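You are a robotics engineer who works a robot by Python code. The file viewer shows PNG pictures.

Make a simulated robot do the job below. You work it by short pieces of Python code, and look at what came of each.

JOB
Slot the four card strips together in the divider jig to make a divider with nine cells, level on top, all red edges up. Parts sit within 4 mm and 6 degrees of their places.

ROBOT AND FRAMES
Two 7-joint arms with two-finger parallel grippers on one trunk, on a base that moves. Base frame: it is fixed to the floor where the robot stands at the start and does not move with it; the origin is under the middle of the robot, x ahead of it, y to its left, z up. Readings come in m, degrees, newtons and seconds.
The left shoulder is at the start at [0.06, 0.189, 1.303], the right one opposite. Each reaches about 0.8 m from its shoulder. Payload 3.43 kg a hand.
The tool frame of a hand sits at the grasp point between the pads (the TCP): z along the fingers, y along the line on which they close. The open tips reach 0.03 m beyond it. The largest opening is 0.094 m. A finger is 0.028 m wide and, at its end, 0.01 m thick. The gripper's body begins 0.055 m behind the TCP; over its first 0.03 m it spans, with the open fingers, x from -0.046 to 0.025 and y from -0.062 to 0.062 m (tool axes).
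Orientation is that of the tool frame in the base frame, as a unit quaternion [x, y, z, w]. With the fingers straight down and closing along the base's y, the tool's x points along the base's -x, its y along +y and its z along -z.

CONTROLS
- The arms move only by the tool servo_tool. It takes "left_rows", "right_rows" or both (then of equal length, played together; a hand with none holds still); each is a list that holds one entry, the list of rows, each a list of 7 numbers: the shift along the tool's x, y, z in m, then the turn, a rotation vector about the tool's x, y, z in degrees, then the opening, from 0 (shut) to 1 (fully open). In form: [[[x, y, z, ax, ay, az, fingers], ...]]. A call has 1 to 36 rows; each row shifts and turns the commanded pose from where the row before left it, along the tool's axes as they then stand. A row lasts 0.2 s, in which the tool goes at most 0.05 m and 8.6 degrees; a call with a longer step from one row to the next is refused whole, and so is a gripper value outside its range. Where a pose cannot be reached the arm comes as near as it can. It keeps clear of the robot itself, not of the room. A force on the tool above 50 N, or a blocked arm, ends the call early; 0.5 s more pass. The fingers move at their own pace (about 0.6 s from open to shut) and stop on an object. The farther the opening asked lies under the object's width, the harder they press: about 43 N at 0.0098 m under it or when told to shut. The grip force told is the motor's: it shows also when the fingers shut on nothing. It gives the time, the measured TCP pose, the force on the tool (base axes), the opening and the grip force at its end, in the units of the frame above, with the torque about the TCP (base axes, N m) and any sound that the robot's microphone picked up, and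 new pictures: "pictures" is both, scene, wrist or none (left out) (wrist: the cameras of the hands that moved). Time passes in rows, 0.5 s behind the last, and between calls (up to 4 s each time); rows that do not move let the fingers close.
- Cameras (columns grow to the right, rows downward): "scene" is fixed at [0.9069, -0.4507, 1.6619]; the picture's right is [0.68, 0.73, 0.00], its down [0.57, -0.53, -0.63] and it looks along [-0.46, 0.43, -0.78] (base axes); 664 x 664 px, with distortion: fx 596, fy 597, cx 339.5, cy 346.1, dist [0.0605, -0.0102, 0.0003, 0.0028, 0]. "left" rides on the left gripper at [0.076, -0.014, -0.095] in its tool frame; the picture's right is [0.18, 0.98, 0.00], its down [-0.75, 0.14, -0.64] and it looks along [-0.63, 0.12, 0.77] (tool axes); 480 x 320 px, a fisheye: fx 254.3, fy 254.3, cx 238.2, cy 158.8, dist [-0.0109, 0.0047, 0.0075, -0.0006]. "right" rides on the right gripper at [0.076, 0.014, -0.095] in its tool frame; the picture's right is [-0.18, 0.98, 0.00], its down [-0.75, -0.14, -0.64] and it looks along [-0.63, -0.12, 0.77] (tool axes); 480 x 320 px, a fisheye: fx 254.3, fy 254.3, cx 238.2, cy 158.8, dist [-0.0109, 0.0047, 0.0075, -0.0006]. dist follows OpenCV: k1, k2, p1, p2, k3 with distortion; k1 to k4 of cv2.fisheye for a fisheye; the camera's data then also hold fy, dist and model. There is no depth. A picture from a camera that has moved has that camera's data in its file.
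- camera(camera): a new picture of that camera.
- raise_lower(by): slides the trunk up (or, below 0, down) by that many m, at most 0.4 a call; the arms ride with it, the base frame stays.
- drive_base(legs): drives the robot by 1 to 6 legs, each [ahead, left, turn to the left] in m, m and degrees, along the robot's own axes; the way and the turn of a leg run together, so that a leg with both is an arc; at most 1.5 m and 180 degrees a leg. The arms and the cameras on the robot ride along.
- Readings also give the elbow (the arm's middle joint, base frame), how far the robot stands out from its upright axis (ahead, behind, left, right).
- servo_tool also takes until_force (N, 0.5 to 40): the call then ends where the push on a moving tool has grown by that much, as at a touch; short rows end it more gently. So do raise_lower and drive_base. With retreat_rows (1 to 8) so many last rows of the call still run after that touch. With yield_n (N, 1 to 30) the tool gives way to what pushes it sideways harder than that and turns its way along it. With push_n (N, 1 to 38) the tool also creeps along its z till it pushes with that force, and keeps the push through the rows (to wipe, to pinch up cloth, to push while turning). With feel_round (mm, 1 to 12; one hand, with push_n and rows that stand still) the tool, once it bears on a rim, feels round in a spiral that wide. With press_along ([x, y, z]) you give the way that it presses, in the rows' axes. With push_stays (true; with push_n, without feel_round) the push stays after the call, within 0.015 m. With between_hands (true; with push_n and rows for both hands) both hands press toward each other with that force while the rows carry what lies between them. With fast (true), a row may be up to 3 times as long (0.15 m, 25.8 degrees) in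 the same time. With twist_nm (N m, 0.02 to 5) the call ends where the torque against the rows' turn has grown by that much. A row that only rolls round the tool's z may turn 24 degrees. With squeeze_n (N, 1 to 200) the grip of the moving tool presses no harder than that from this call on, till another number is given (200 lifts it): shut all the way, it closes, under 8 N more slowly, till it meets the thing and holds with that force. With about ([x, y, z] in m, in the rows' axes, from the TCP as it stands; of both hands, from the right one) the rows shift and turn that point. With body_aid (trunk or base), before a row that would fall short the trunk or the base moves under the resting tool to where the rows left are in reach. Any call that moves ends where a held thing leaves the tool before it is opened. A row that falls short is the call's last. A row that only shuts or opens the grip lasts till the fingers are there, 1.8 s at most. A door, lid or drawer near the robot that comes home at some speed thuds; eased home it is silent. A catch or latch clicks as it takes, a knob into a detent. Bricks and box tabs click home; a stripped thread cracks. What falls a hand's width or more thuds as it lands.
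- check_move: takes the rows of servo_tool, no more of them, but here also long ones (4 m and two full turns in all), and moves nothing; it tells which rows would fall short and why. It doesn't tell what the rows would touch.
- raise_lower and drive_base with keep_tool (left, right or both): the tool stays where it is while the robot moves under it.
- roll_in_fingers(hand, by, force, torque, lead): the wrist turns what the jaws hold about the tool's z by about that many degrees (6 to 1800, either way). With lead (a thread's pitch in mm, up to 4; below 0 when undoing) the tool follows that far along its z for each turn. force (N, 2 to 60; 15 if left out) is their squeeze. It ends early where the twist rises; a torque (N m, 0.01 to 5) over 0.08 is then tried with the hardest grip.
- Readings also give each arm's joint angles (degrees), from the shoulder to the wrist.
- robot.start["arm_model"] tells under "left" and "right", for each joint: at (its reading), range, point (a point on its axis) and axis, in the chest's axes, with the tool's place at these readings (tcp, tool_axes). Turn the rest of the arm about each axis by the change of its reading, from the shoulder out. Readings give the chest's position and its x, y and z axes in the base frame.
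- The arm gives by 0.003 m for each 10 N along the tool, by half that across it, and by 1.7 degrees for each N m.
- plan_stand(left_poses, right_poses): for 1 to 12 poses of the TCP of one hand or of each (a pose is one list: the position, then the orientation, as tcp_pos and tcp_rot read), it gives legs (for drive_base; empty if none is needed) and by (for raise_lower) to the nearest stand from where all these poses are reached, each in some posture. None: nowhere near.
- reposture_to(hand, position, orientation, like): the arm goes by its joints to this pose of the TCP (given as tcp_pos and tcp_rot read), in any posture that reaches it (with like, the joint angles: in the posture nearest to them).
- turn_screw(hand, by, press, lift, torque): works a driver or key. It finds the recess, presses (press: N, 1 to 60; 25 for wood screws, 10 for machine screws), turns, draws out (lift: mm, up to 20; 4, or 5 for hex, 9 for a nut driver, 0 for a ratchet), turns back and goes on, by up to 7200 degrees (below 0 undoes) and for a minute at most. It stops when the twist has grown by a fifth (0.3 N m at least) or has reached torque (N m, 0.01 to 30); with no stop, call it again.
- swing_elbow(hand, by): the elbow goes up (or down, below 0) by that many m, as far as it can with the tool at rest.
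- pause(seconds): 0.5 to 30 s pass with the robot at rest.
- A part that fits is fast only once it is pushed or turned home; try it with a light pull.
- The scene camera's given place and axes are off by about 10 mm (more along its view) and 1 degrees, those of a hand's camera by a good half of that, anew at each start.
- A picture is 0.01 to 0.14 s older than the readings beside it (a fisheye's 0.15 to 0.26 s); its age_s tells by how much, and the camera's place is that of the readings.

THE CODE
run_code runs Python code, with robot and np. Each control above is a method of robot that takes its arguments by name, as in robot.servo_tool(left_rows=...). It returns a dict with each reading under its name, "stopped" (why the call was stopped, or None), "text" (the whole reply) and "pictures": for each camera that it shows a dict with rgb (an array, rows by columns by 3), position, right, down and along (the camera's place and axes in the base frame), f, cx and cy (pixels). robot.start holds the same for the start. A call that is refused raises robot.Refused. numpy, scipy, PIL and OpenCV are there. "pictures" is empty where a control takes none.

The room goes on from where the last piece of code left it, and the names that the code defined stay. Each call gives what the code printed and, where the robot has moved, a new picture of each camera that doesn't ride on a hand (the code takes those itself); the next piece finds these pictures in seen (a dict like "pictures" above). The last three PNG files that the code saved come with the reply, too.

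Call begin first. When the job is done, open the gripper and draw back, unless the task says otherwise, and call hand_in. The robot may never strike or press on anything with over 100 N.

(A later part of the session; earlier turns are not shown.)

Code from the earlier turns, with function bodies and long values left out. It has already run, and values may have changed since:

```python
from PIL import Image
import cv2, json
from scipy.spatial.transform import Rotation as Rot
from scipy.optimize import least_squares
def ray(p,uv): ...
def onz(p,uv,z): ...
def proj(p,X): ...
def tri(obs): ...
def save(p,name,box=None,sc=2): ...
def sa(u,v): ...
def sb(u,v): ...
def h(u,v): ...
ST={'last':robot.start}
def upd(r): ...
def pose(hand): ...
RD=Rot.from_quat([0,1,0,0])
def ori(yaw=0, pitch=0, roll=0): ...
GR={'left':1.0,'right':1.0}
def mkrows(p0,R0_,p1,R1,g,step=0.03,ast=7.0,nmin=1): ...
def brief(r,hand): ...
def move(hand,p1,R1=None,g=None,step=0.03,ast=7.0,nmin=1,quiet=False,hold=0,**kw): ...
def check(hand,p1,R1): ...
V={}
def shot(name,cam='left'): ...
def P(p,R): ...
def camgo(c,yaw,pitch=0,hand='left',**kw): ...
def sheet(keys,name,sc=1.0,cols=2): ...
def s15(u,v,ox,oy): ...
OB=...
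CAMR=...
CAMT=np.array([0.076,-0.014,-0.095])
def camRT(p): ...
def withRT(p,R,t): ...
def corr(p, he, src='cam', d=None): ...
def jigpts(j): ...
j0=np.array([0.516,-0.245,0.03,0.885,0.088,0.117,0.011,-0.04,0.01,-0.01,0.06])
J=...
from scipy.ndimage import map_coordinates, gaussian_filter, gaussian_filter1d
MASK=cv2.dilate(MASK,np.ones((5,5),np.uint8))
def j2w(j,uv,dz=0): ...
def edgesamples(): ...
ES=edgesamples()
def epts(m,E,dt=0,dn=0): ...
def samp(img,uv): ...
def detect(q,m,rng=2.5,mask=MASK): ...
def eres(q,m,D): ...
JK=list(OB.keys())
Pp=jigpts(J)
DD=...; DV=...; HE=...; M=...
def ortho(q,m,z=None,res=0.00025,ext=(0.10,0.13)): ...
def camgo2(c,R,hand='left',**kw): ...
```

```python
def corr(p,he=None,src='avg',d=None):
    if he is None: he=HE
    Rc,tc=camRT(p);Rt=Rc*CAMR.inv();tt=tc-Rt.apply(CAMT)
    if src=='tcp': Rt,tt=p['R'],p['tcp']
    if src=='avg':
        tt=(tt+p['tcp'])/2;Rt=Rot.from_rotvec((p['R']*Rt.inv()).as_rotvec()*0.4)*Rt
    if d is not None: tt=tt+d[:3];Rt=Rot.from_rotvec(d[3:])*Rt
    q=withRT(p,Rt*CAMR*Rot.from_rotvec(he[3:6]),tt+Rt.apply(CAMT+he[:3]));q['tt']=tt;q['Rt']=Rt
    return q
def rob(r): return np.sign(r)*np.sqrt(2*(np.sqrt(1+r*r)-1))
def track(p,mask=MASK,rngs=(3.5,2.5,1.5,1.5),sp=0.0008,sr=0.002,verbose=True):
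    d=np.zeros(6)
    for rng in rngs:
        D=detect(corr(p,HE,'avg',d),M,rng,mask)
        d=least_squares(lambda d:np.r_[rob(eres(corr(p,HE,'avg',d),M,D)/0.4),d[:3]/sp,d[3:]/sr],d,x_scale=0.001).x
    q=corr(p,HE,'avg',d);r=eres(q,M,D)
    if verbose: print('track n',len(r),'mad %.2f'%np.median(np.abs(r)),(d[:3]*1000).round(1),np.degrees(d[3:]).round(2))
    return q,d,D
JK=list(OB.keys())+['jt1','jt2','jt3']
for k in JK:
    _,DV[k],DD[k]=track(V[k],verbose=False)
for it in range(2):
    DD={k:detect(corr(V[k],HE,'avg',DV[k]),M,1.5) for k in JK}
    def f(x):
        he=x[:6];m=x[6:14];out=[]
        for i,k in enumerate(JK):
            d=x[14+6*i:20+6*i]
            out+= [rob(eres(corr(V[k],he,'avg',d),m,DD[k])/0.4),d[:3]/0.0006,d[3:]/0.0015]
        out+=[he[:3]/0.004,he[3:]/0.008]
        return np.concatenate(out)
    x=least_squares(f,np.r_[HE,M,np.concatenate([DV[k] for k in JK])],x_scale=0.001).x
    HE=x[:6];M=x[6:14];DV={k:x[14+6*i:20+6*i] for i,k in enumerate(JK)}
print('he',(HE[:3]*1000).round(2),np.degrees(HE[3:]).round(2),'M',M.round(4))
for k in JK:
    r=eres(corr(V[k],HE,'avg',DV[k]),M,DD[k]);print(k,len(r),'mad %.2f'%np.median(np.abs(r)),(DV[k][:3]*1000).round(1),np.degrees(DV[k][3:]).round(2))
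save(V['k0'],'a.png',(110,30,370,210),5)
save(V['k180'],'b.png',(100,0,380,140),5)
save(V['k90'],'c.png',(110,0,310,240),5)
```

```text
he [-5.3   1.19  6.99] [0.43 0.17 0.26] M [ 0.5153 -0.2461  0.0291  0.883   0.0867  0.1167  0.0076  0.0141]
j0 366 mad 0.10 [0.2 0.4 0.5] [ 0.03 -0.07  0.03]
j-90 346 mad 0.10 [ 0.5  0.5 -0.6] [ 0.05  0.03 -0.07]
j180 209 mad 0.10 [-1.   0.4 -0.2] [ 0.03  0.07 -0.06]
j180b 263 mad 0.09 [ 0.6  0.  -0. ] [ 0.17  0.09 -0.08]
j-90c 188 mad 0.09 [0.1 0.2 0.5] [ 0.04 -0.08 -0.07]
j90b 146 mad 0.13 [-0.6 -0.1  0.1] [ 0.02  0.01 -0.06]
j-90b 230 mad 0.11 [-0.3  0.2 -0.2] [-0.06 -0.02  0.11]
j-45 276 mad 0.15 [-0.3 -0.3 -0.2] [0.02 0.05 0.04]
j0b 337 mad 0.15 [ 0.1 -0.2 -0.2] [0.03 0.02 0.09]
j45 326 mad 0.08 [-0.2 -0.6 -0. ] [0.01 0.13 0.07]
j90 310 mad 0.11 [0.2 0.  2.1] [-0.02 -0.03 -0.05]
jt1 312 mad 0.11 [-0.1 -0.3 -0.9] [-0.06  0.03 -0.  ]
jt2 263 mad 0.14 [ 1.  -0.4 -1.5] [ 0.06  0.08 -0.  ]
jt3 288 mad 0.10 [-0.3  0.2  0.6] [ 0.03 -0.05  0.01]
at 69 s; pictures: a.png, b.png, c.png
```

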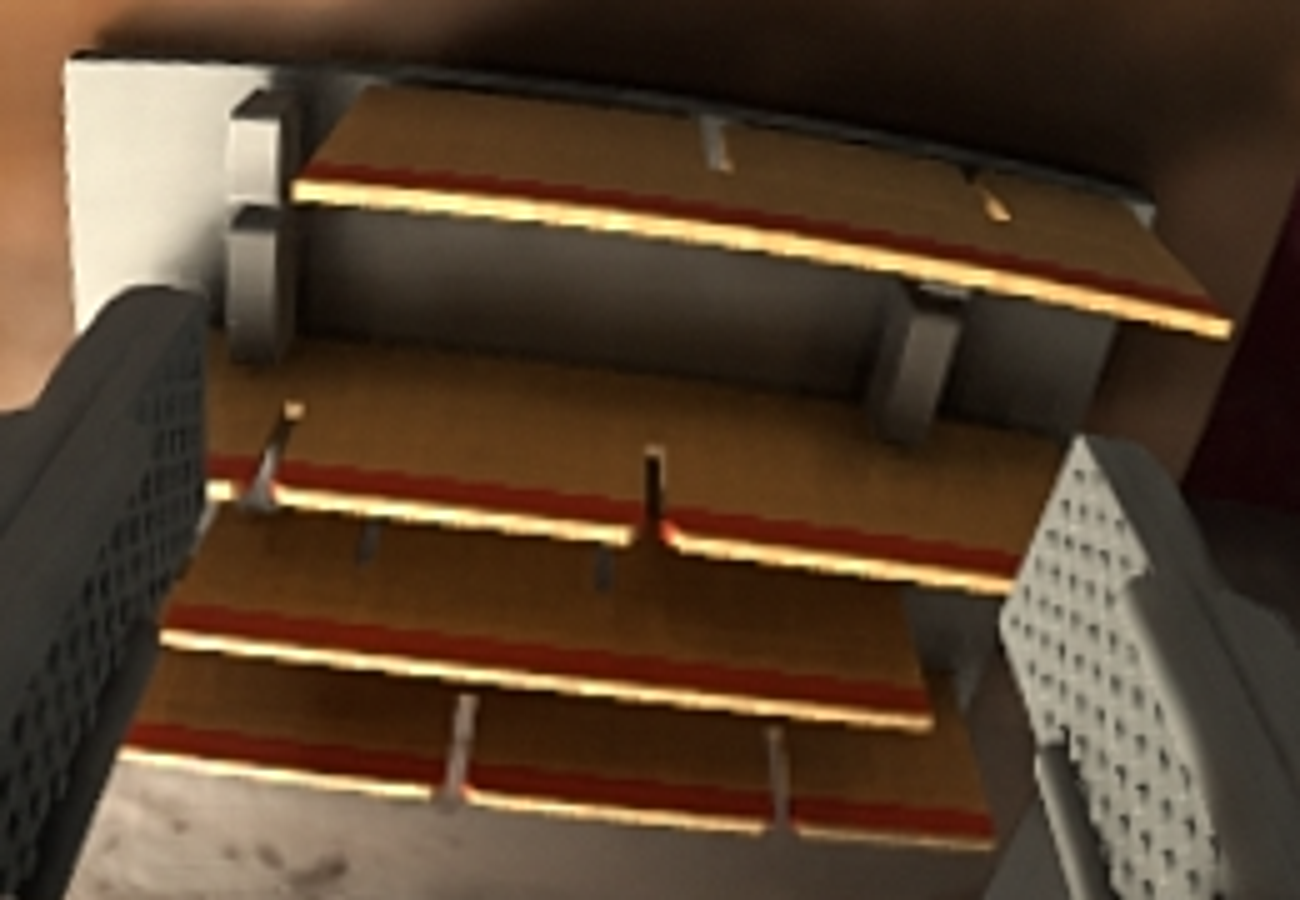

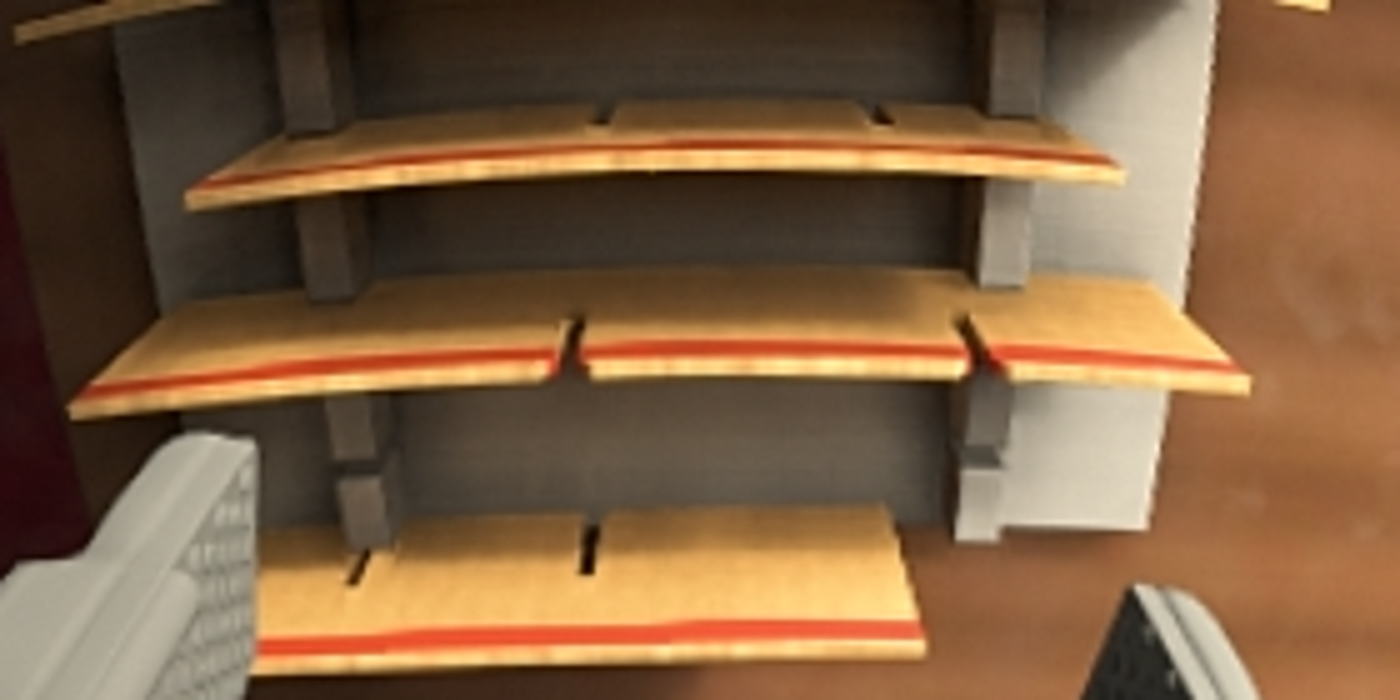

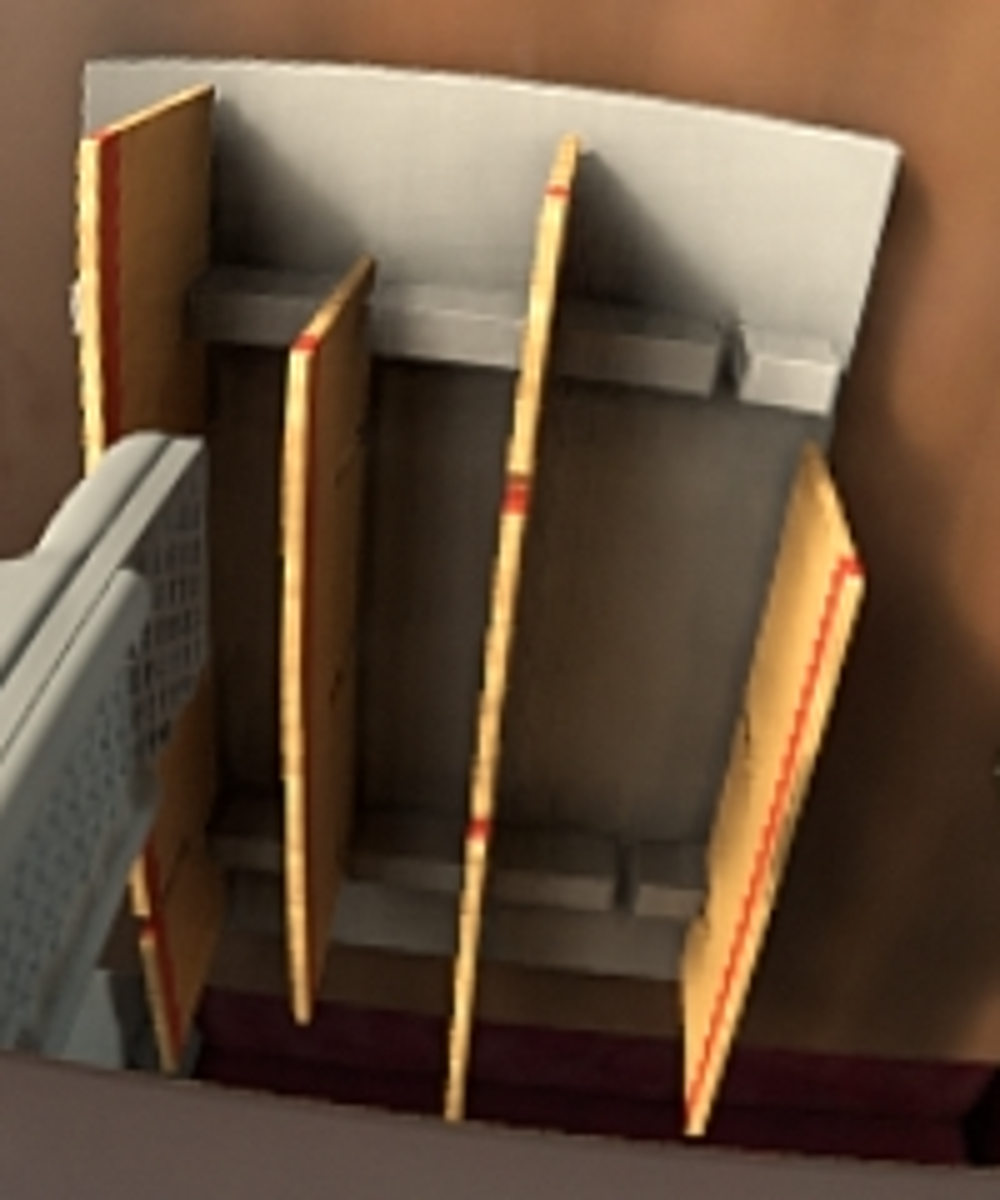

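```python
def z5(u,v,ox,oy,s=5): return (ox+u/s-0.5,oy+v/s-0.5)
# (strip, end, level, face): end -1/+1 ; level 0 top,1 bottom ; face -1 (-x),0,+1
SO={'k0':[((1,-1,0,0),z5(293,190,110,30)),((1,1,0,0),z5(1231,330,110,30)),((3,-1,0,0),z5(161,637,110,30)),((3,1,0,0),z5(932,724,110,30)),((4,1,0,0),z5(995,843,110,30)),((1,-1,1,-1),z5(367,88,110,30)),((1,1,1,-1),z5(1127,205,110,30))],
'k180':[((3,1,0,0),z5(187,202,100,0)),((3,-1,0,0),z5(1125,176,100,0)),((2,1,0,0),z5(71,411,100,0)),((2,-1,0,0),z5(1250,384,100,0)),((1,-1,0,0),z5(925,648,100,0)),((4,1,0,0),z5(16,35,100,0)),
 ((3,-1,1,1),z5(1050,122,100,0)),((3,1,1,1),z5(272,138,100,0)),((2,-1,1,1),z5(1148,283,100,0)),((2,1,1,1),z5(180,305,100,0)),((1,-1,1,1),z5(887,504,100,0))],
'k90':[((4,-1,0,0),z5(90,142,110,0)),((3,-1,0,0),z5(303,351,110,0)),((2,-1,0,0),z5(557,196,110,0)),((1,-1,0,0),z5(853,575,110,0)),((3,1,0,0),z5(302,1022,110,0)),((1,1,0,0),z5(693,1134,110,0)),((4,1,0,0),z5(168,1070,110,0)),
 ((4,-1,1,0),z5(209,88,110,0)),((3,-1,1,0),z5(368,259,110,0)),((2,-1,1,0),z5(571,135,110,0)),((1,-1,1,0),z5(812,444,110,0))],
'k0b':[((2,-1,0,0),s15(882,89,720,0)),((2,1,0,0),s15(1267,143,720,0)),((1,1,0,0),s15(1298,46,720,0))],
'k45':[((2,-1,0,0),s15(221,594,0,480)),((1,-1,0,0),s15(368,606,0,480)),((2,1,0,0),s15(423,803,0,480))]}
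def sframe(s):  # s: x,y,yaw,lean ; axes: n (thickness), t (length), up
    R=Rot.from_euler('z',s[2])*Rot.from_euler('y',s[3]);return R
def spt(x,i,e,lv,fc):
    s=x[4*(i-1):4*i];zt,H,Ll,Ls=x[16:20];L=Ll if i in(2,4) else Ls
    return np.array([s[0],s[1],zt])+sframe(s).apply([fc*0.0015,e*L/2,-lv*H])
KK=list(SO)
def f(x):
    out=[]
    for n,k in enumerate(KK):
        d=x[20+6*n:26+6*n];q=corr(V[k],HE,'avg',d)
        out+=[rob((proj(q,[spt(x,*a) for a,_ in SO[k]])-np.array([b for _,b in SO[k]])).ravel()/0.35),d[:3]/0.0006,d[3:]/0.0015]
    return np.concatenate(out)
x0=np.r_[0.555,0.30,0,0,0.61,0.28,0,0,0.645,0.28,0,0,0.68,0.28,0,0,0.92,0.06,0.21,0.15,np.zeros(6*len(KK))]
sol=least_squares(f,x0,x_scale=0.001);SX=sol.x
print(np.sqrt(np.mean(sol.fun**2)))
for i in range(4): print(i+1,SX[4*i:4*i+2].round(4),np.degrees(SX[4*i+2:4*i+4]).round(2))
print(SX[16:20].round(4)); print((SX[20:].reshape(-1,6)*1000).round(1))
Q={k:corr(V[k],HE,'avg',SX[20+6*n:26+6*n]) for n,k in enumerate(KK)}
def face(q,i,fc,res=0.0002):
    s=SX[4*(i-1):4*i]
    vs=np.arange(-0.12,0.12,res);zs=np.arange(0.005,-0.065,-res);Z,W=np.meshgrid(zs,vs,indexing='ij')
    X=np.array([s[0],s[1],SX[16]])+sframe(s).apply(np.stack([np.full(W.size,fc*0.0015),W.ravel(),Z.ravel()],1))
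    uv=proj(q,X).reshape(*W.shape,2).astype(np.float32)
    im=cv2.remap(q['rgb'],uv[...,0],uv[...,1],cv2.INTER_CUBIC)
    for v in range(-120,121,10): cv2.line(im,(600+v*5,0),(600+v*5,8 if v%50 else 18),(0,255,255),1)
    return im
Image.fromarray(np.vstack([face(Q['k0'],1,-1),face(Q['k0'],2,-1),face(Q['k0b'],3,-1),face(Q['k0b'],4,-1)])).save('a.png')
q=corr(V['k0']);
for sy in(-1,1):
    for sx in (1,-1):
        print(sy,sx,(proj(q,q['tt']+q['Rt'].apply([sx*0.014,sy*0.047,0.03]))*2+0.5).round(0))
```

```text
0.9333729510203649
1 [0.5603 0.3099] [ 2.25 -0.07]
2 [0.6196 0.2851] [ 1.54 -0.08]
3 [0.6558 0.2851] [1.43 1.24]
4 [0.6907 0.2831] [1.47 0.93]
[0.9081 0.0574 0.2146 0.1562]
[[ 0.2  0.8 -0.   0.6 -0.3  0.3]
 [-0.5 -0.1  0.8 -0.1  0.4  0.5]
 [-0.1 -0.1 -0.1 -0.4  0.5  1.4]
 [ 0.7 -0.3 -0.7  0.1 -0.5 -1.6]
 [-0.4 -0.4 -0.  -0.8  0.4 -0.3]]
-1 1 [[304. 176.]]
-1 -1 [[305. 264.]]
1 1 [[650. 232.]]
1 -1 [[617. 310.]]
at 69 s; pictures: a.png
```

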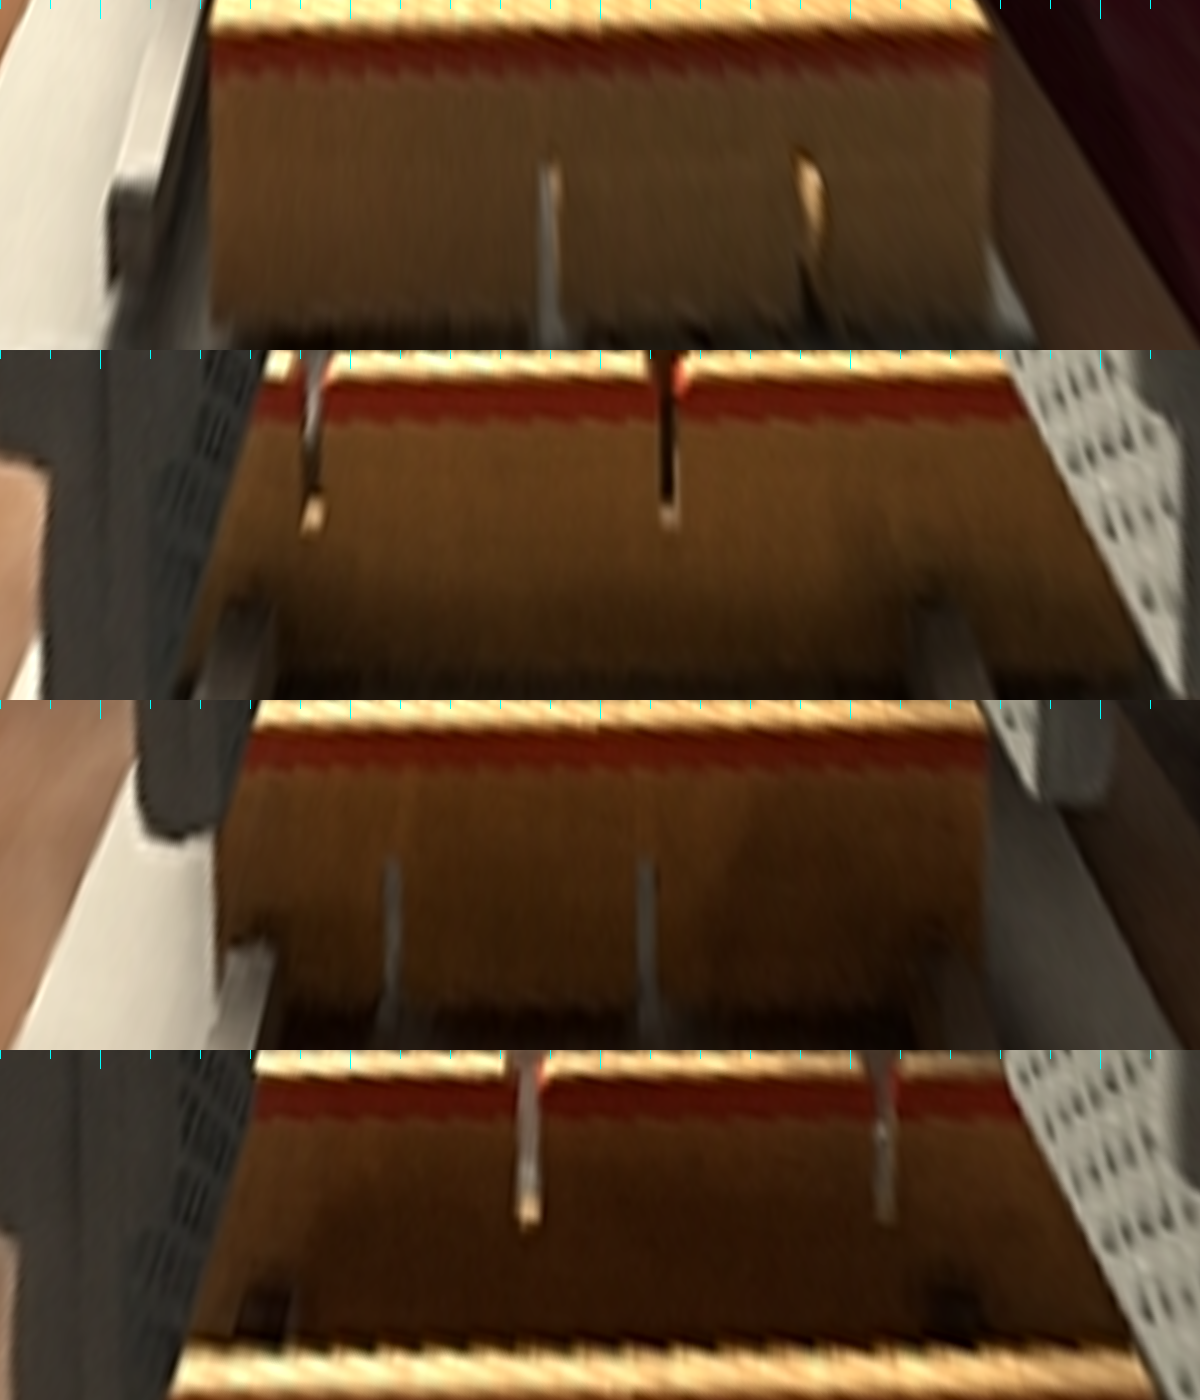

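```python
print(tri([(Q['k90'],z5(727,378,110,0)),(Q['k180'],z5(983,464,100,0)),(Q['k0'],z5(252,213,110,30))]))
print(tri([(Q['k90'],z5(624,893,110,0)),(Q['k180'],z5(357,469,100,0))]))
def gpose(i,t,z):
    s=SX[4*(i-1):4*i];p=np.array([s[0],s[1],SX[16]])+sframe(s).apply([0,t,-0.012]);p[2]=z
    return p,np.degrees(s[2])
move('left',[0.58,0.30,1.03],ori(45),quiet=True)
p1,y1=gpose(1,0.0157,0.965)
move('left',[p1[0],p1[1],1.02],ori(y1-90),g=0.27,quiet=True)
move('left',p1,ori(y1-90),hold=3)
print(ST['last']['left_joint angles'])
q=corr(shot('g1'))
def draw(q,pts,name,sc=3,box=None):
    im=cv2.resize(q['rgb'],None,fx=sc,fy=sc,interpolation=cv2.INTER_CUBIC)
    for u,v in (proj(q,pts)+0.5)*sc-0.5:
        if np.isfinite(u) and abs(u)<1e4 and abs(v)<1e4: cv2.circle(im,(int(round(u)),int(round(v))),1,(0,0,255),-1)
    if box: im=im[box[1]*sc:box[3]*sc,box[0]*sc:box[2]*sc]
    Image.fromarray(im).save(name)
def toplines(ids=(1,2,3,4)):
    return np.array([spt(SX,i,e,0,0) for i in ids for e in np.linspace(-1,1,21)])
draw(q,toplines(),'a.png')
```

```text
(array([0.58505353, 0.21524649, 0.86733464]), [array([ 1.1, -0.1]), array([ 0.2, -0.4]), array([0.5, 0.7])])
(array([0.58162225, 0.35053825, 0.86454639]), [array([0.1, 0.1]), array([ 0.1, -0.2])])
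left t 78.3 pos [0.5595, 0.3279, 0.9634] rpy [ -0.16   0.   -87.65] F [0.4, 0.1, -0.4] T [0.02, 0.01, -0.03] w 0.0252 ff 0.0 stop None
[48.9, 56.5, 13.0, 92.5, -0.1, 18.0, -122.1]
at 78 s; pictures: scene, a.png
```

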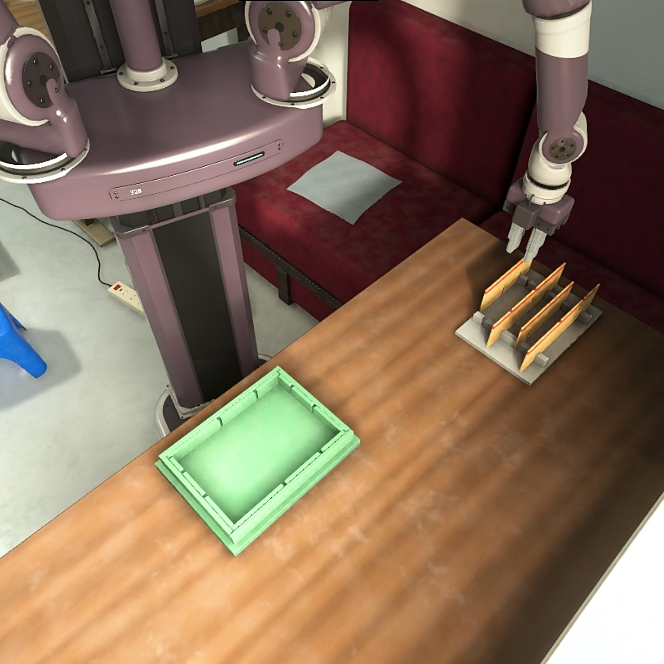

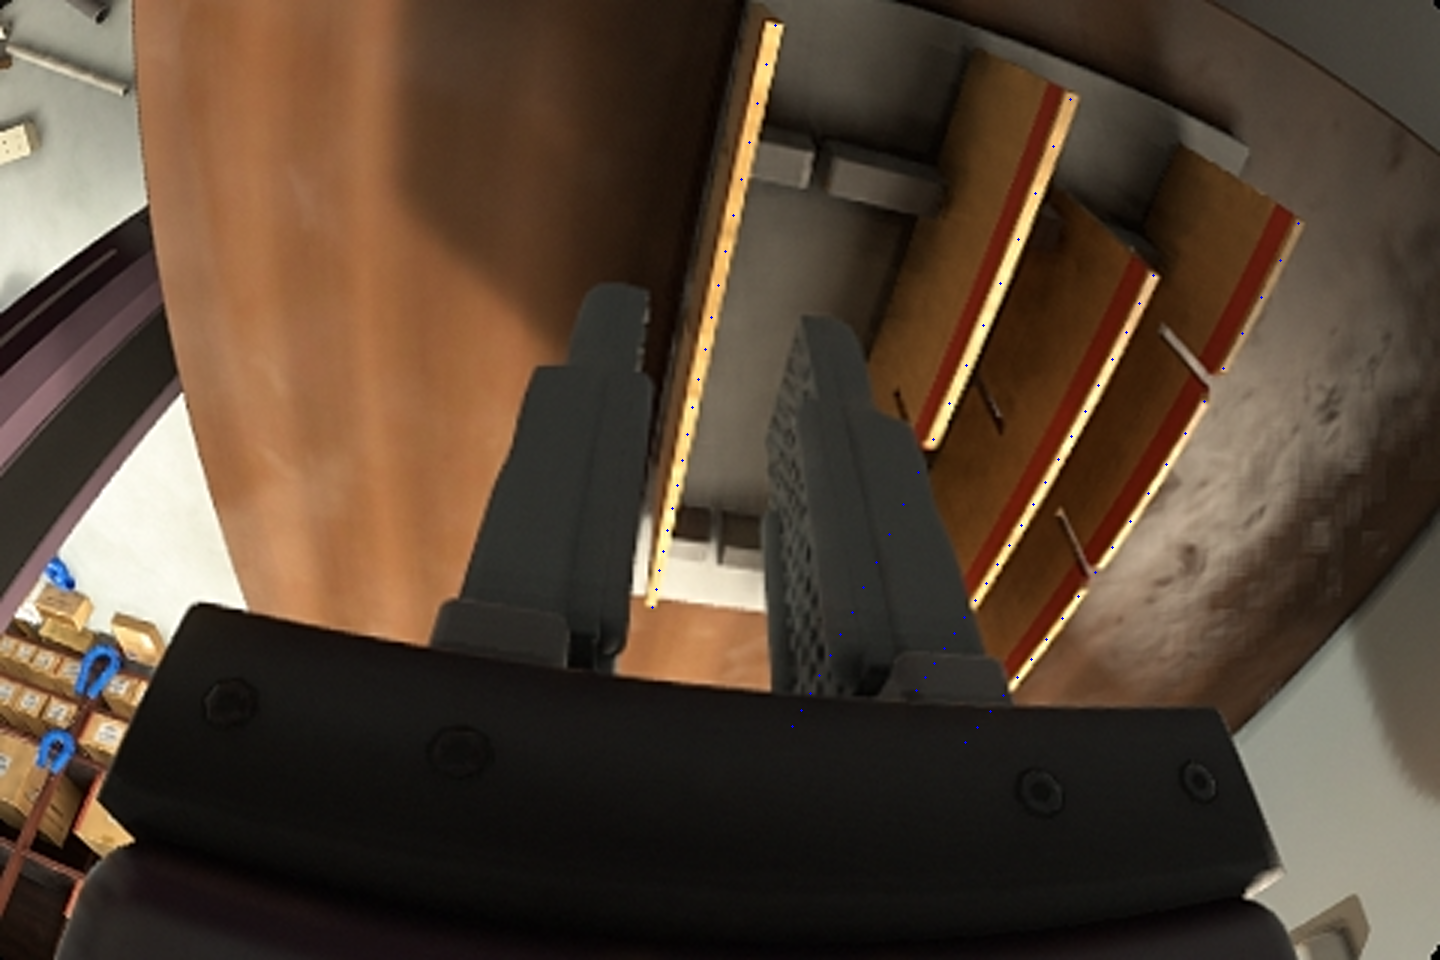

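```python
def ridge(q,A,B,n=30,rng=3.0,half=7,mask=None,mincon=45):
    # bright top face between 3D points A,B -> list of (t, uv centre, normal, width px)
    img=q['rgb'].astype(float);G=img[...,1:2];H,W=G.shape[:2];out=[]
    for t in np.linspace(0.02,0.98,n):
        X=A+(B-A)*t;u=proj(q,X)[0];tg=proj(q,X+(B-A)*0.005)[0]-u;tg/=np.linalg.norm(tg);nn=np.array([-tg[1],tg[0]])
        if not(5<u[0]<W-6 and 3<u[1]<H-4): continue
        if mask is not None and mask[int(u[1]),int(u[0])]: continue
        w=0.003/np.linalg.norm(X-q['position'])*254
        s=np.arange(-14,14.01,0.1)
        pr=np.mean([samp(G,u+nn*s[:,None]+k*tg)[:,0] for k in(-1.5,-0.75,0,0.75,1.5)],0)
        g=gaussian_filter1d(pr,6,order=1)*10
        best=None
        li=np.where((s>-w/2-rng)&(s<-w/2+rng))[0];i=li[g[li].argmax()]
        ri=np.where((s>s[i]+0.45*w)&(s<s[i]+1.4*w+1))[0];j=ri[g[ri].argmin()]
        if g[i]<mincon/3 or -g[j]<mincon/3: continue
        out.append((t,u+nn*(s[i]+s[j])/2,nn,s[j]-s[i]))
    return out
def endpt(q,X,dirv,rng=5):
    G=q['rgb'].astype(float)[...,1:2];u=proj(q,X)[0];tg=proj(q,X+dirv*0.001)[0]-u;tg/=np.linalg.norm(tg);nn=np.array([-tg[1],tg[0]])
    if not(5<u[0]<474 and 3<u[1]<316): return None
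    s=np.arange(-8,8.01,0.1);pr=np.mean([samp(G,u+tg*s[:,None]+k*nn)[:,0] for k in(-0.5,0,0.5)],0)
    g=gaussian_filter1d(pr,6,order=1)*10;g[np.abs(s)>rng]=0;i=g.argmin()
    if -g[i]<20: return None
    return u+tg*s[i],tg
def fmask(p):
    # gripper pixels for the present opening, from the finger geometry
    q=corr(p);m=np.zeros((320,480),np.uint8);w=p.get('w',0.094)/2
    for sy in(-1,1):
        for (z0,z1,t,hx) in((0.005,0.031,0.011,0.0145),(-0.055,0.008,0.018,0.016)):
            c=np.array([[x,sy*y,z] for x in(-hx,0,hx) for y in(w-0.0003,w+t) for z in np.linspace(z0,z1,4)])
            cv2.fillConvexPoly(m,cv2.convexHull(proj(q,q['tt']+q['Rt'].apply(c)).astype(np.int32)),1)
    cv2.fillPoly(m,[np.array([(20,260),(60,198),(140,208),(260,226),(410,232),(479,319),(0,319)],np.int32)],1)
    return cv2.dilate(m,np.ones((5,5),np.uint8))
_shot=shot
def shot(name,cam='left'):
    p=_shot(name,cam)
    if cam!='scene': p['w']=ST['last'][cam+'_gripper_width']
    return p
def racktrack(p,ids,verbose=True):
    d=np.zeros(6);mk=fmask(p)
    for it in range(2):
        q=corr(p,HE,'avg',d);D=[]
        for i in ids:
            A,B=spt(SX,i,-1,0,0),spt(SX,i,1,0,0)
            for t,uv,nn,w in ridge(q,A,B,30,3 if it==0 else 2,mask=mk): D.append((A+(B-A)*t,uv,nn,0.5))
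            if it:
              for X,dv in((A,A-B),(B,B-A)):
                u=proj(q,X)[0]
                if 0<u[0]<479 and 0<u[1]<319 and not mk[int(u[1]),int(u[0])]:
                    e=endpt(q,X,dv/np.linalg.norm(dv))
                    if e: D.append((X,e[0],e[1],0.4))
        X=np.array([a[0] for a in D]);U=np.array([a[1] for a in D]);N=np.array([a[2] for a in D]);Sg=np.array([a[3] for a in D])
        sol=least_squares(lambda d:np.r_[rob(((proj(corr(p,HE,'avg',d),X)-U)*N).sum(1)/Sg),d[:3]/0.0007,d[3:]/0.0012],d,x_scale=0.001);d=sol.x
    if verbose: print('racktrack',len(D),'mad %.2f'%np.median(np.abs(sol.fun[:-6]*Sg)),(d[:3]*1000).round(1),np.degrees(d[3:]).round(2))
    return corr(p,HE,'avg',d)
def striptool(q,i,p):
    # the strip's top edge in the tool frame: lateral offset at the TCP, heading
    A,B=spt(SX,i,-1,0,0),spt(SX,i,1,0,0);r=ridge(q,A,B,50,3,mask=fmask(p))
    X=onz(q,[a[1] for a in r],SX[16]);T=q['Rt'].inv().apply(X-q['tt'])
    c=least_squares(lambda c:(T[:,1]-c[0]-c[1]*T[:,0])/0.0002,[0,0],loss='soft_l1',x_scale=0.001).x
    e=q['Rt'].inv().apply(np.array([A,B])-q['tt'])
    print('strip',i,'n',len(r),'y0 %.2f mm, heading %.2f deg'%(c[0]*1000,np.degrees(c[1])),'ends x',(e[:,0]*1000).round(1),'depth',(e[:,2]*1000).round(1),'width px',np.median([a[3] for a in r]).round(1))
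    return c,e
V['g1']['w']=0.0252
q=racktrack(V['g1'],(1,2,3,4));striptool(q,1,V['g1']);print(q['tt'])
def rel(hand,dp=(0,0,0),drot=(0,0,0),g=None,n=1,hold=2,quiet=False,**kw):
    # base-frame shift dp, base-frame turn drot (deg)
    p0,R0_=pose(hand)
    if g is not None: GR[hand]=g
    rows=mkrows(p0,R0_,p0+np.array(dp),Rot.from_rotvec(drot,degrees=True)*R0_,GR[hand],0.03,7,n)+[[0,0,0,0,0,0,GR[hand]]]*hold
    r=upd(robot.servo_tool(**{hand+'_rows':[rows]},**kw))
    if not quiet or r['stopped']: brief(r,hand)
    return r
tgt=p1.copy();tgt[2]=0.945
rel('left',tgt-q['tt'],(ori(y1-90)*q['Rt'].inv()).as_rotvec(degrees=True),n=3)
p=shot('g1b');q=racktrack(p,(1,2,3,4));striptool(q,1,p);print(q['tt'],tgt)
draw(q,toplines(),'a.png',2)
Image.fromarray((p['rgb']*(1-0.5*fmask(p)[...,None])+60*fmask(p)[...,None]*np.array([0,0,1])).astype(np.uint8)).resize((960,640)).save('b.png')
```

```text
racktrack 79 mad 0.05 [ 0.3 -0.7 -0.7] [-0.02  0.03  0.03]
strip 1 n 44 y0 0.26 mm, heading 0.32 deg ends x [-96.   60.2] depth [55.1 55.1] width px 4.7
[0.55955604 0.32778778 0.96321716]
left t 79.4 pos [0.5592, 0.3252, 0.9458] rpy [ -0.16   0.   -87.65] F [-0.6, 0.4, 0.3] T [-0.03, 0.01, 0.0] w 0.0252 ff 0.0 stop None
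racktrack 75 mad 0.06 [-0.3 -1.2 -0.6] [-0.03  0.03  0.03]
strip 1 n 34 y0 0.31 mm, heading 0.31 deg ends x [-92.   64.2] depth [37.  37.1] width px 5.0
[0.55960036 0.32375694 0.94519929] [0.55973152 0.32560046 0.945     ]
at 79 s; pictures: scene, a.png, b.png
```

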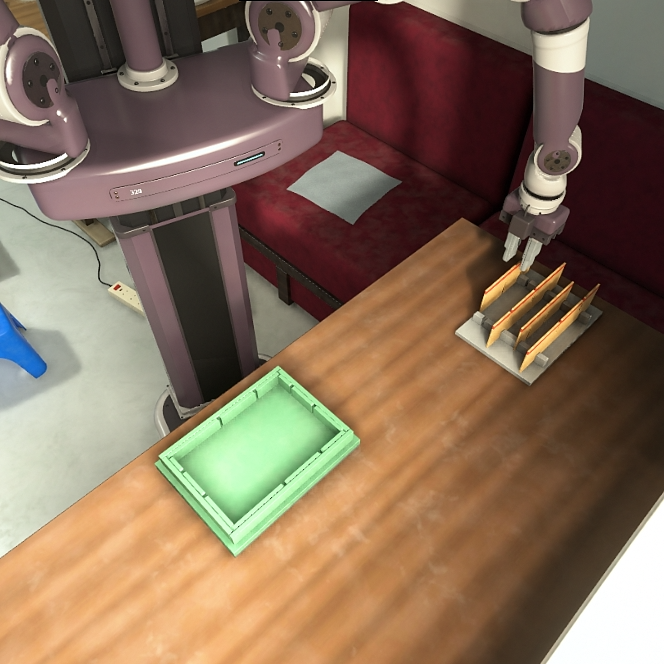

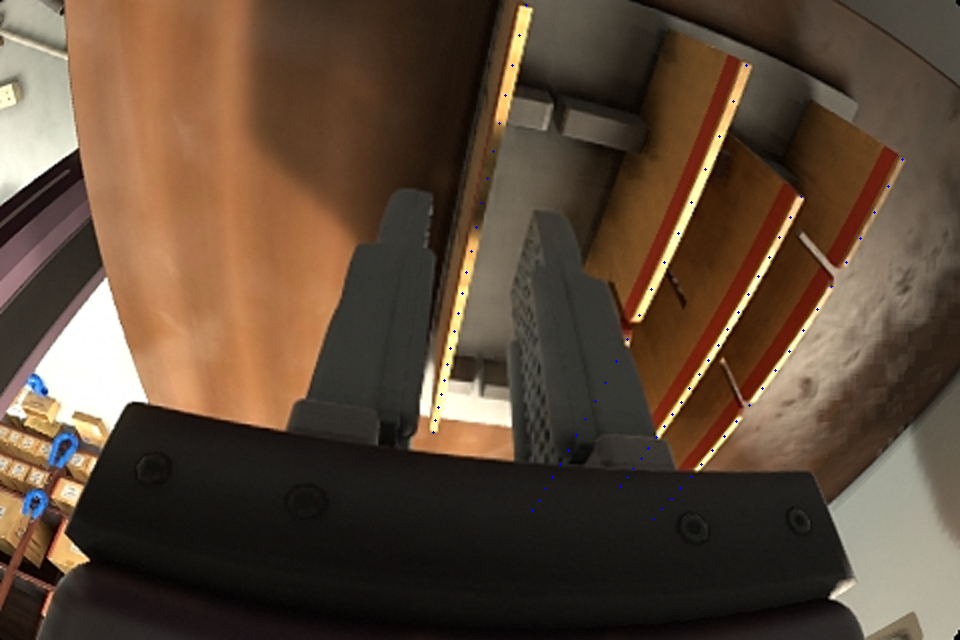

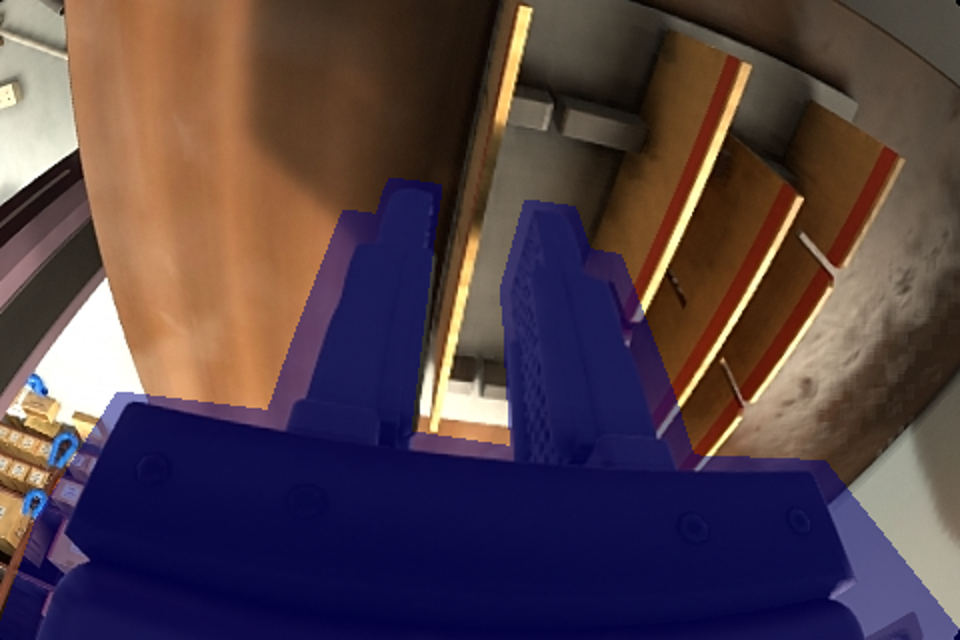

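```python
tgt[2]=0.914; tgt[0]+=0.0002
rel('left',tgt-q['tt'],(0,0,-0.3),n=5,hold=3)
p=shot('g1c');q=racktrack(p,(1,2,3,4));c,e=striptool(q,1,p);print(q['tt'],tgt)
draw(q,toplines(),'a.png',2)
```

```text
left t 81.1 pos [0.5599, 0.3249, 0.915] rpy [  0.17   0.32 -88.05] F [0.2, 0.4, -0.2] T [-0.01, 0.0, -0.02] w 0.0252 ff 0.1 stop None
racktrack 59 mad 0.06 [-0.1  0.1 -0.2] [-0.01  0.01  0.03]
strip 1 n 24 y0 -0.80 mm, heading -0.17 deg ends x [-94.4  61.8] depth [6.2 7.2] width px 5.9
[0.56044643 0.32618489 0.91497128] [0.55993152 0.32560046 0.914     ]
at 81 s; pictures: scene, a.png
```

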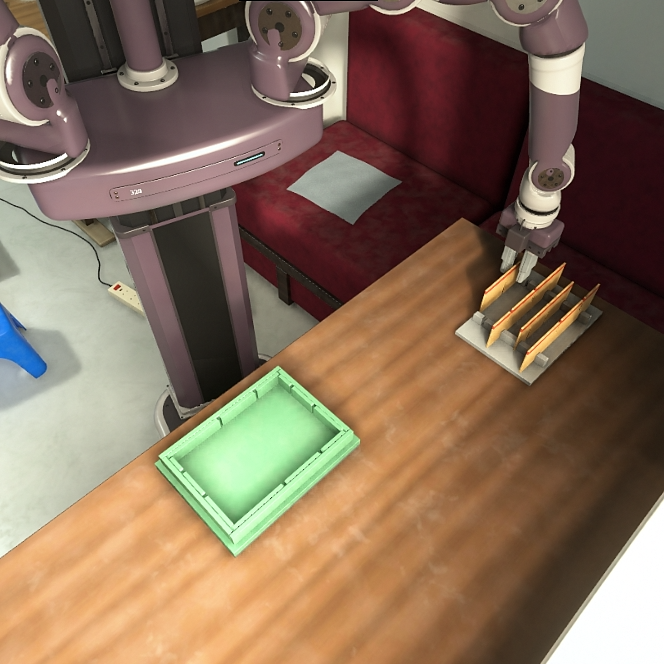

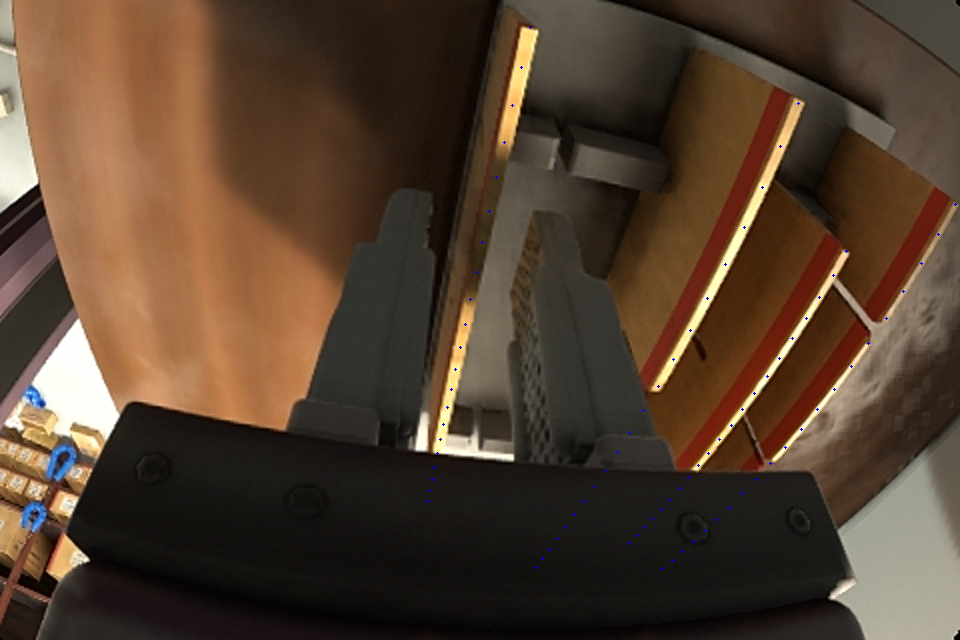

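```python
def rpy(R): return (R*RD.inv()).as_euler('xyz',degrees=True).round(2)
rel('left',(-0.0006,0,0),(0,0,0),hold=3)
p=shot('g1d');q=racktrack(p,(1,2,3,4));c,e=striptool(q,1,p);print(q['tt'],rpy(q['Rt']))
upd(robot.pause(seconds=2))
p=shot('g1d');q=racktrack(p,(1,2,3,4));c,e=striptool(q,1,p);print(q['tt'],rpy(q['Rt']))
if abs(c[0])<0.001:
    rel('left',g=0.12,hold=2)
    rel('left',g=0.0,hold=7,squeeze_n=25)
    p=shot('g1e');q=racktrack(p,(2,3,4));c,e=striptool(q,1,p);print(q['tt'],rpy(q['Rt']))
    draw(q,toplines(),'a.png',2)
```

```text
left t 82.0 pos [0.5599, 0.325, 0.915] rpy [  0.17   0.32 -88.05] F [-0.7, -0.6, -0.5] T [0.01, 0.0, 0.02] w 0.0252 ff 0.2 stop None
racktrack 59 mad 0.08 [-0.2 -0.3 -0.1] [-0.    0.02  0.02]
strip 1 n 24 y0 -0.68 mm, heading -0.18 deg ends x [-94.1  62. ] depth [6.3 7.3] width px 6.0
[0.56035317 0.32593601 0.91501058] [  0.12   0.36 -88.03]
racktrack 60 mad 0.06 [-0.2 -0.3 -0.2] [-0.    0.01  0.02]
strip 1 n 24 y0 -0.69 mm, heading -0.18 deg ends x [-94.1  62. ] depth [6.3 7.2] width px 5.9
[0.56036032 0.32593262 0.91500385] [  0.12   0.36 -88.03]
left t 85.0 pos [0.5599, 0.3264, 0.9165] rpy [ 2.400e-01  8.000e-02 -8.822e+01] F [-0.2, -0.1, 1.0] T [0.02, 0.01, 0.01] w 0.0111 ff 0.1 stop None
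left t 87.2 pos [0.5598, 0.3261, 0.9165] rpy [ 8.000e-02  8.000e-02 -8.822e+01] F [-0.6, -0.6, -1.0] T [0.02, 0.01, 0.01] w 0.0021 ff 27.1 stop None
racktrack 48 mad 0.05 [-0.  -0.9 -1.1] [-0.01  0.03  0.01]
strip 1 n 11 y0 0.05 mm, heading -0.05 deg ends x [-93.7  62.5] depth [7.1 7.5] width px 7.7
[0.55953844 0.32545712 0.91550911] [-1.00e-02  1.30e-01 -8.81e+01]
at 87 s; pictures: scene, a.png
```

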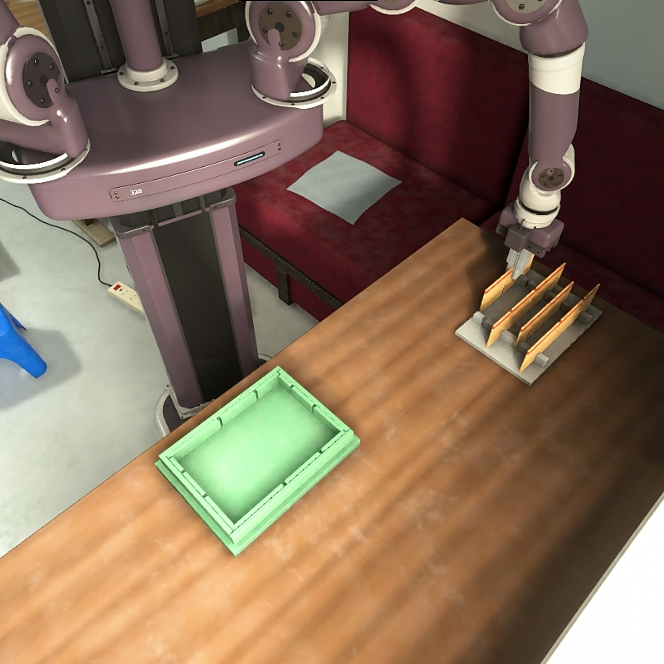

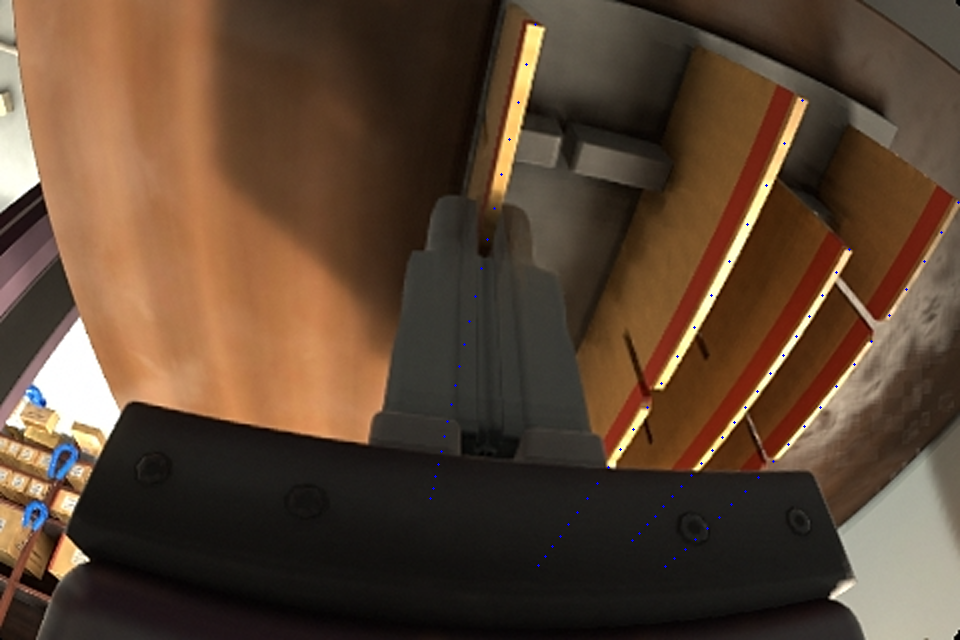

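```python
def orthow(q,x0,x1,y0,y1,z,res=0.0001):
    U,W=np.meshgrid(np.arange(x0,x1,res),np.arange(y0,y1,res),indexing='ij')
    uv=proj(q,np.stack([U.ravel(),W.ravel(),np.full(U.size,z)],1)).reshape(*U.shape,2).astype(np.float32)
    return cv2.remap(q['rgb'],uv[...,0],uv[...,1],cv2.INTER_CUBIC)
G1=dict(t=0.0156,depth=0.0073)
qs={k:racktrack(V[k],(2,3,4) if k=='g1e' else (1,2,3,4)) for k in('g1','g1b','g1e')};qs['k90']=Q['k90'];qs['k180']=Q['k180']
rows=[]
for yc in(0.2152,0.3505):
    ims=[orthow(qs[k],0.564,0.604,yc-0.012,yc+0.012,0.8655) for k in qs]
    for m in ims:
        for x in range(0,400,50): cv2.line(m,(0,x),(12,x),(0,255,255),1)
        cv2.line(m,(0,200),(30,200),(255,0,255),1)
    rows.append(np.hstack(ims))
Image.fromarray(np.clip(np.vstack(rows)*1.4,0,255).astype(np.uint8)).save('a.png')
rel('left',(0,0,0.025),n=5,hold=3)
```

```text
racktrack 79 mad 0.05 [ 0.3 -0.7 -0.7] [-0.02  0.03  0.03]
racktrack 75 mad 0.06 [-0.3 -1.2 -0.6] [-0.03  0.03  0.03]
racktrack 48 mad 0.05 [-0.  -0.9 -1.1] [-0.01  0.03  0.01]
left t 88.9 pos [0.5594, 0.3262, 0.9399] rpy [ 8.000e-02  8.000e-02 -8.822e+01] F [0.3, -0.2, -0.2] T [0.02, -0.02, -0.01] w 0.0021 ff 26.9 stop None
at 89 s; pictures: scene, a.png
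```

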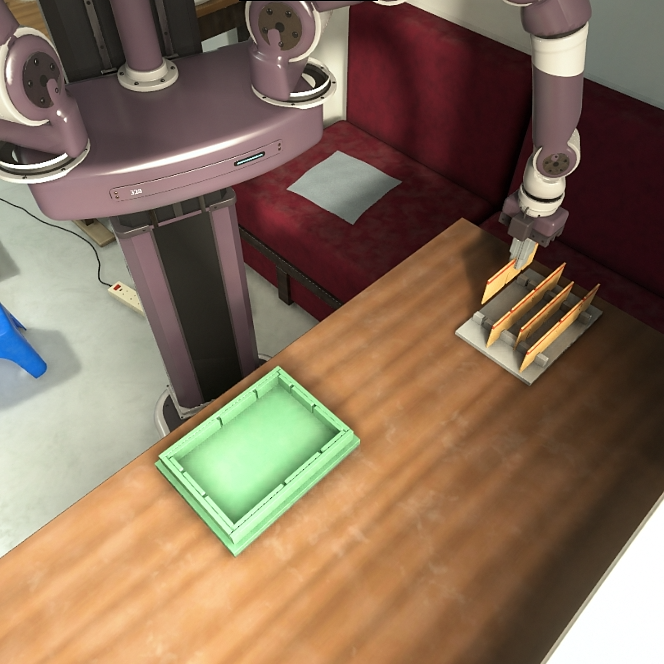

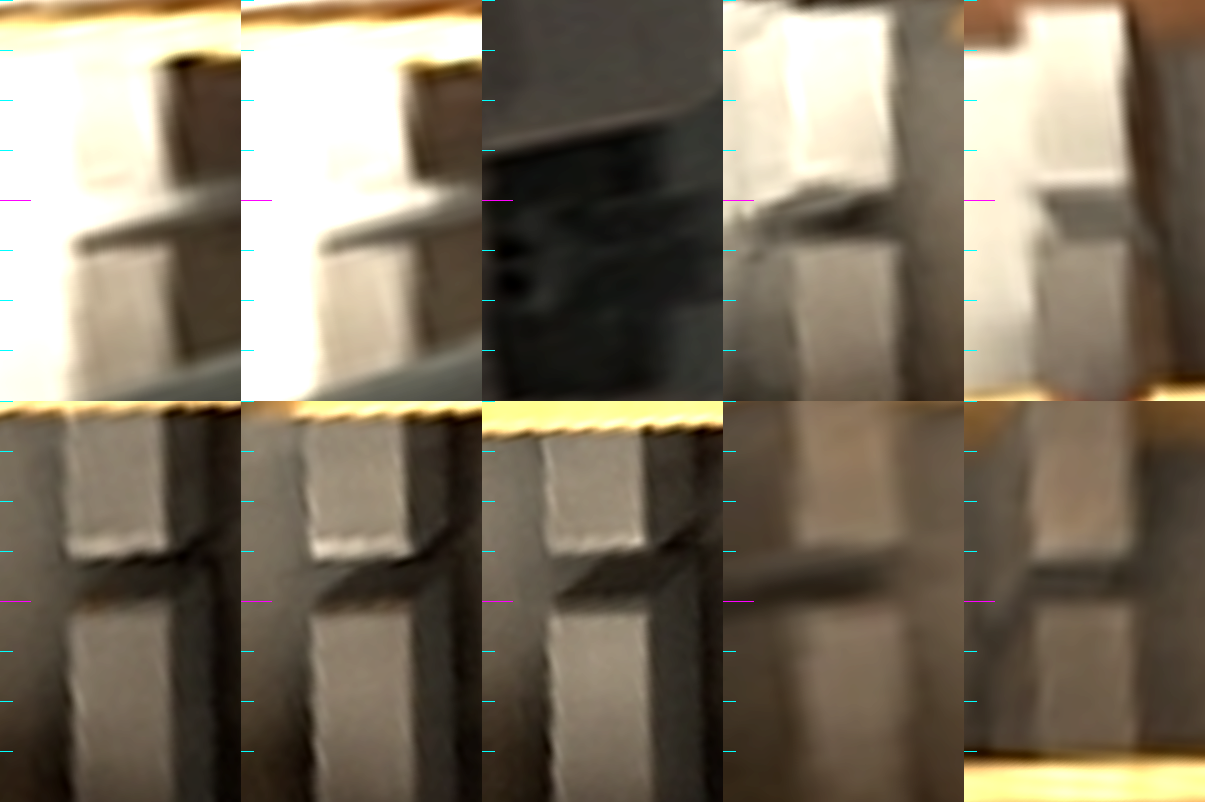

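```python
def align(tgt,Rt,meas,tol=0.0005,atol=0.25,iters=4,verbose=True):
    for it in range(iters+1):
        q=meas();dp=np.array(tgt)-q['tt'];dr=(Rt*q['Rt'].inv()).as_rotvec(degrees=True)
        if verbose: print(' err mm',(dp*1000).round(2),'deg',dr.round(2))
        if (np.abs(dp[:2]).max()<tol and abs(dp[2])<0.0015 and np.abs(dr).max()<atol) or it==iters: break
        big=np.linalg.norm(dp)>0.004
        rel('left',dp*(1 if big else 0.8),dr*(1 if big else 0.8),n=int(1+np.linalg.norm(dp)/0.008),hold=4,quiet=True)
    return q
mr=lambda ids:(lambda: racktrack(shot('tmp'),ids,False))
q=align([0.5829,0.2986,0.938],ori(1.48-90),mr((2,3,4)))
draw(q,toplines((2,3,4)),'a.png',2)
```

```text
err mm [ 23.5  -26.94  -1.42] deg [-0.06  0.1  -0.31]
 err mm [ 0.18 -0.07 -0.9 ] deg [-0.12  0.12 -0.33]
 err mm [-0.29 -0.15  0.16] deg [-0.07  0.07  0.19]
at 92 s; pictures: scene, a.png
```

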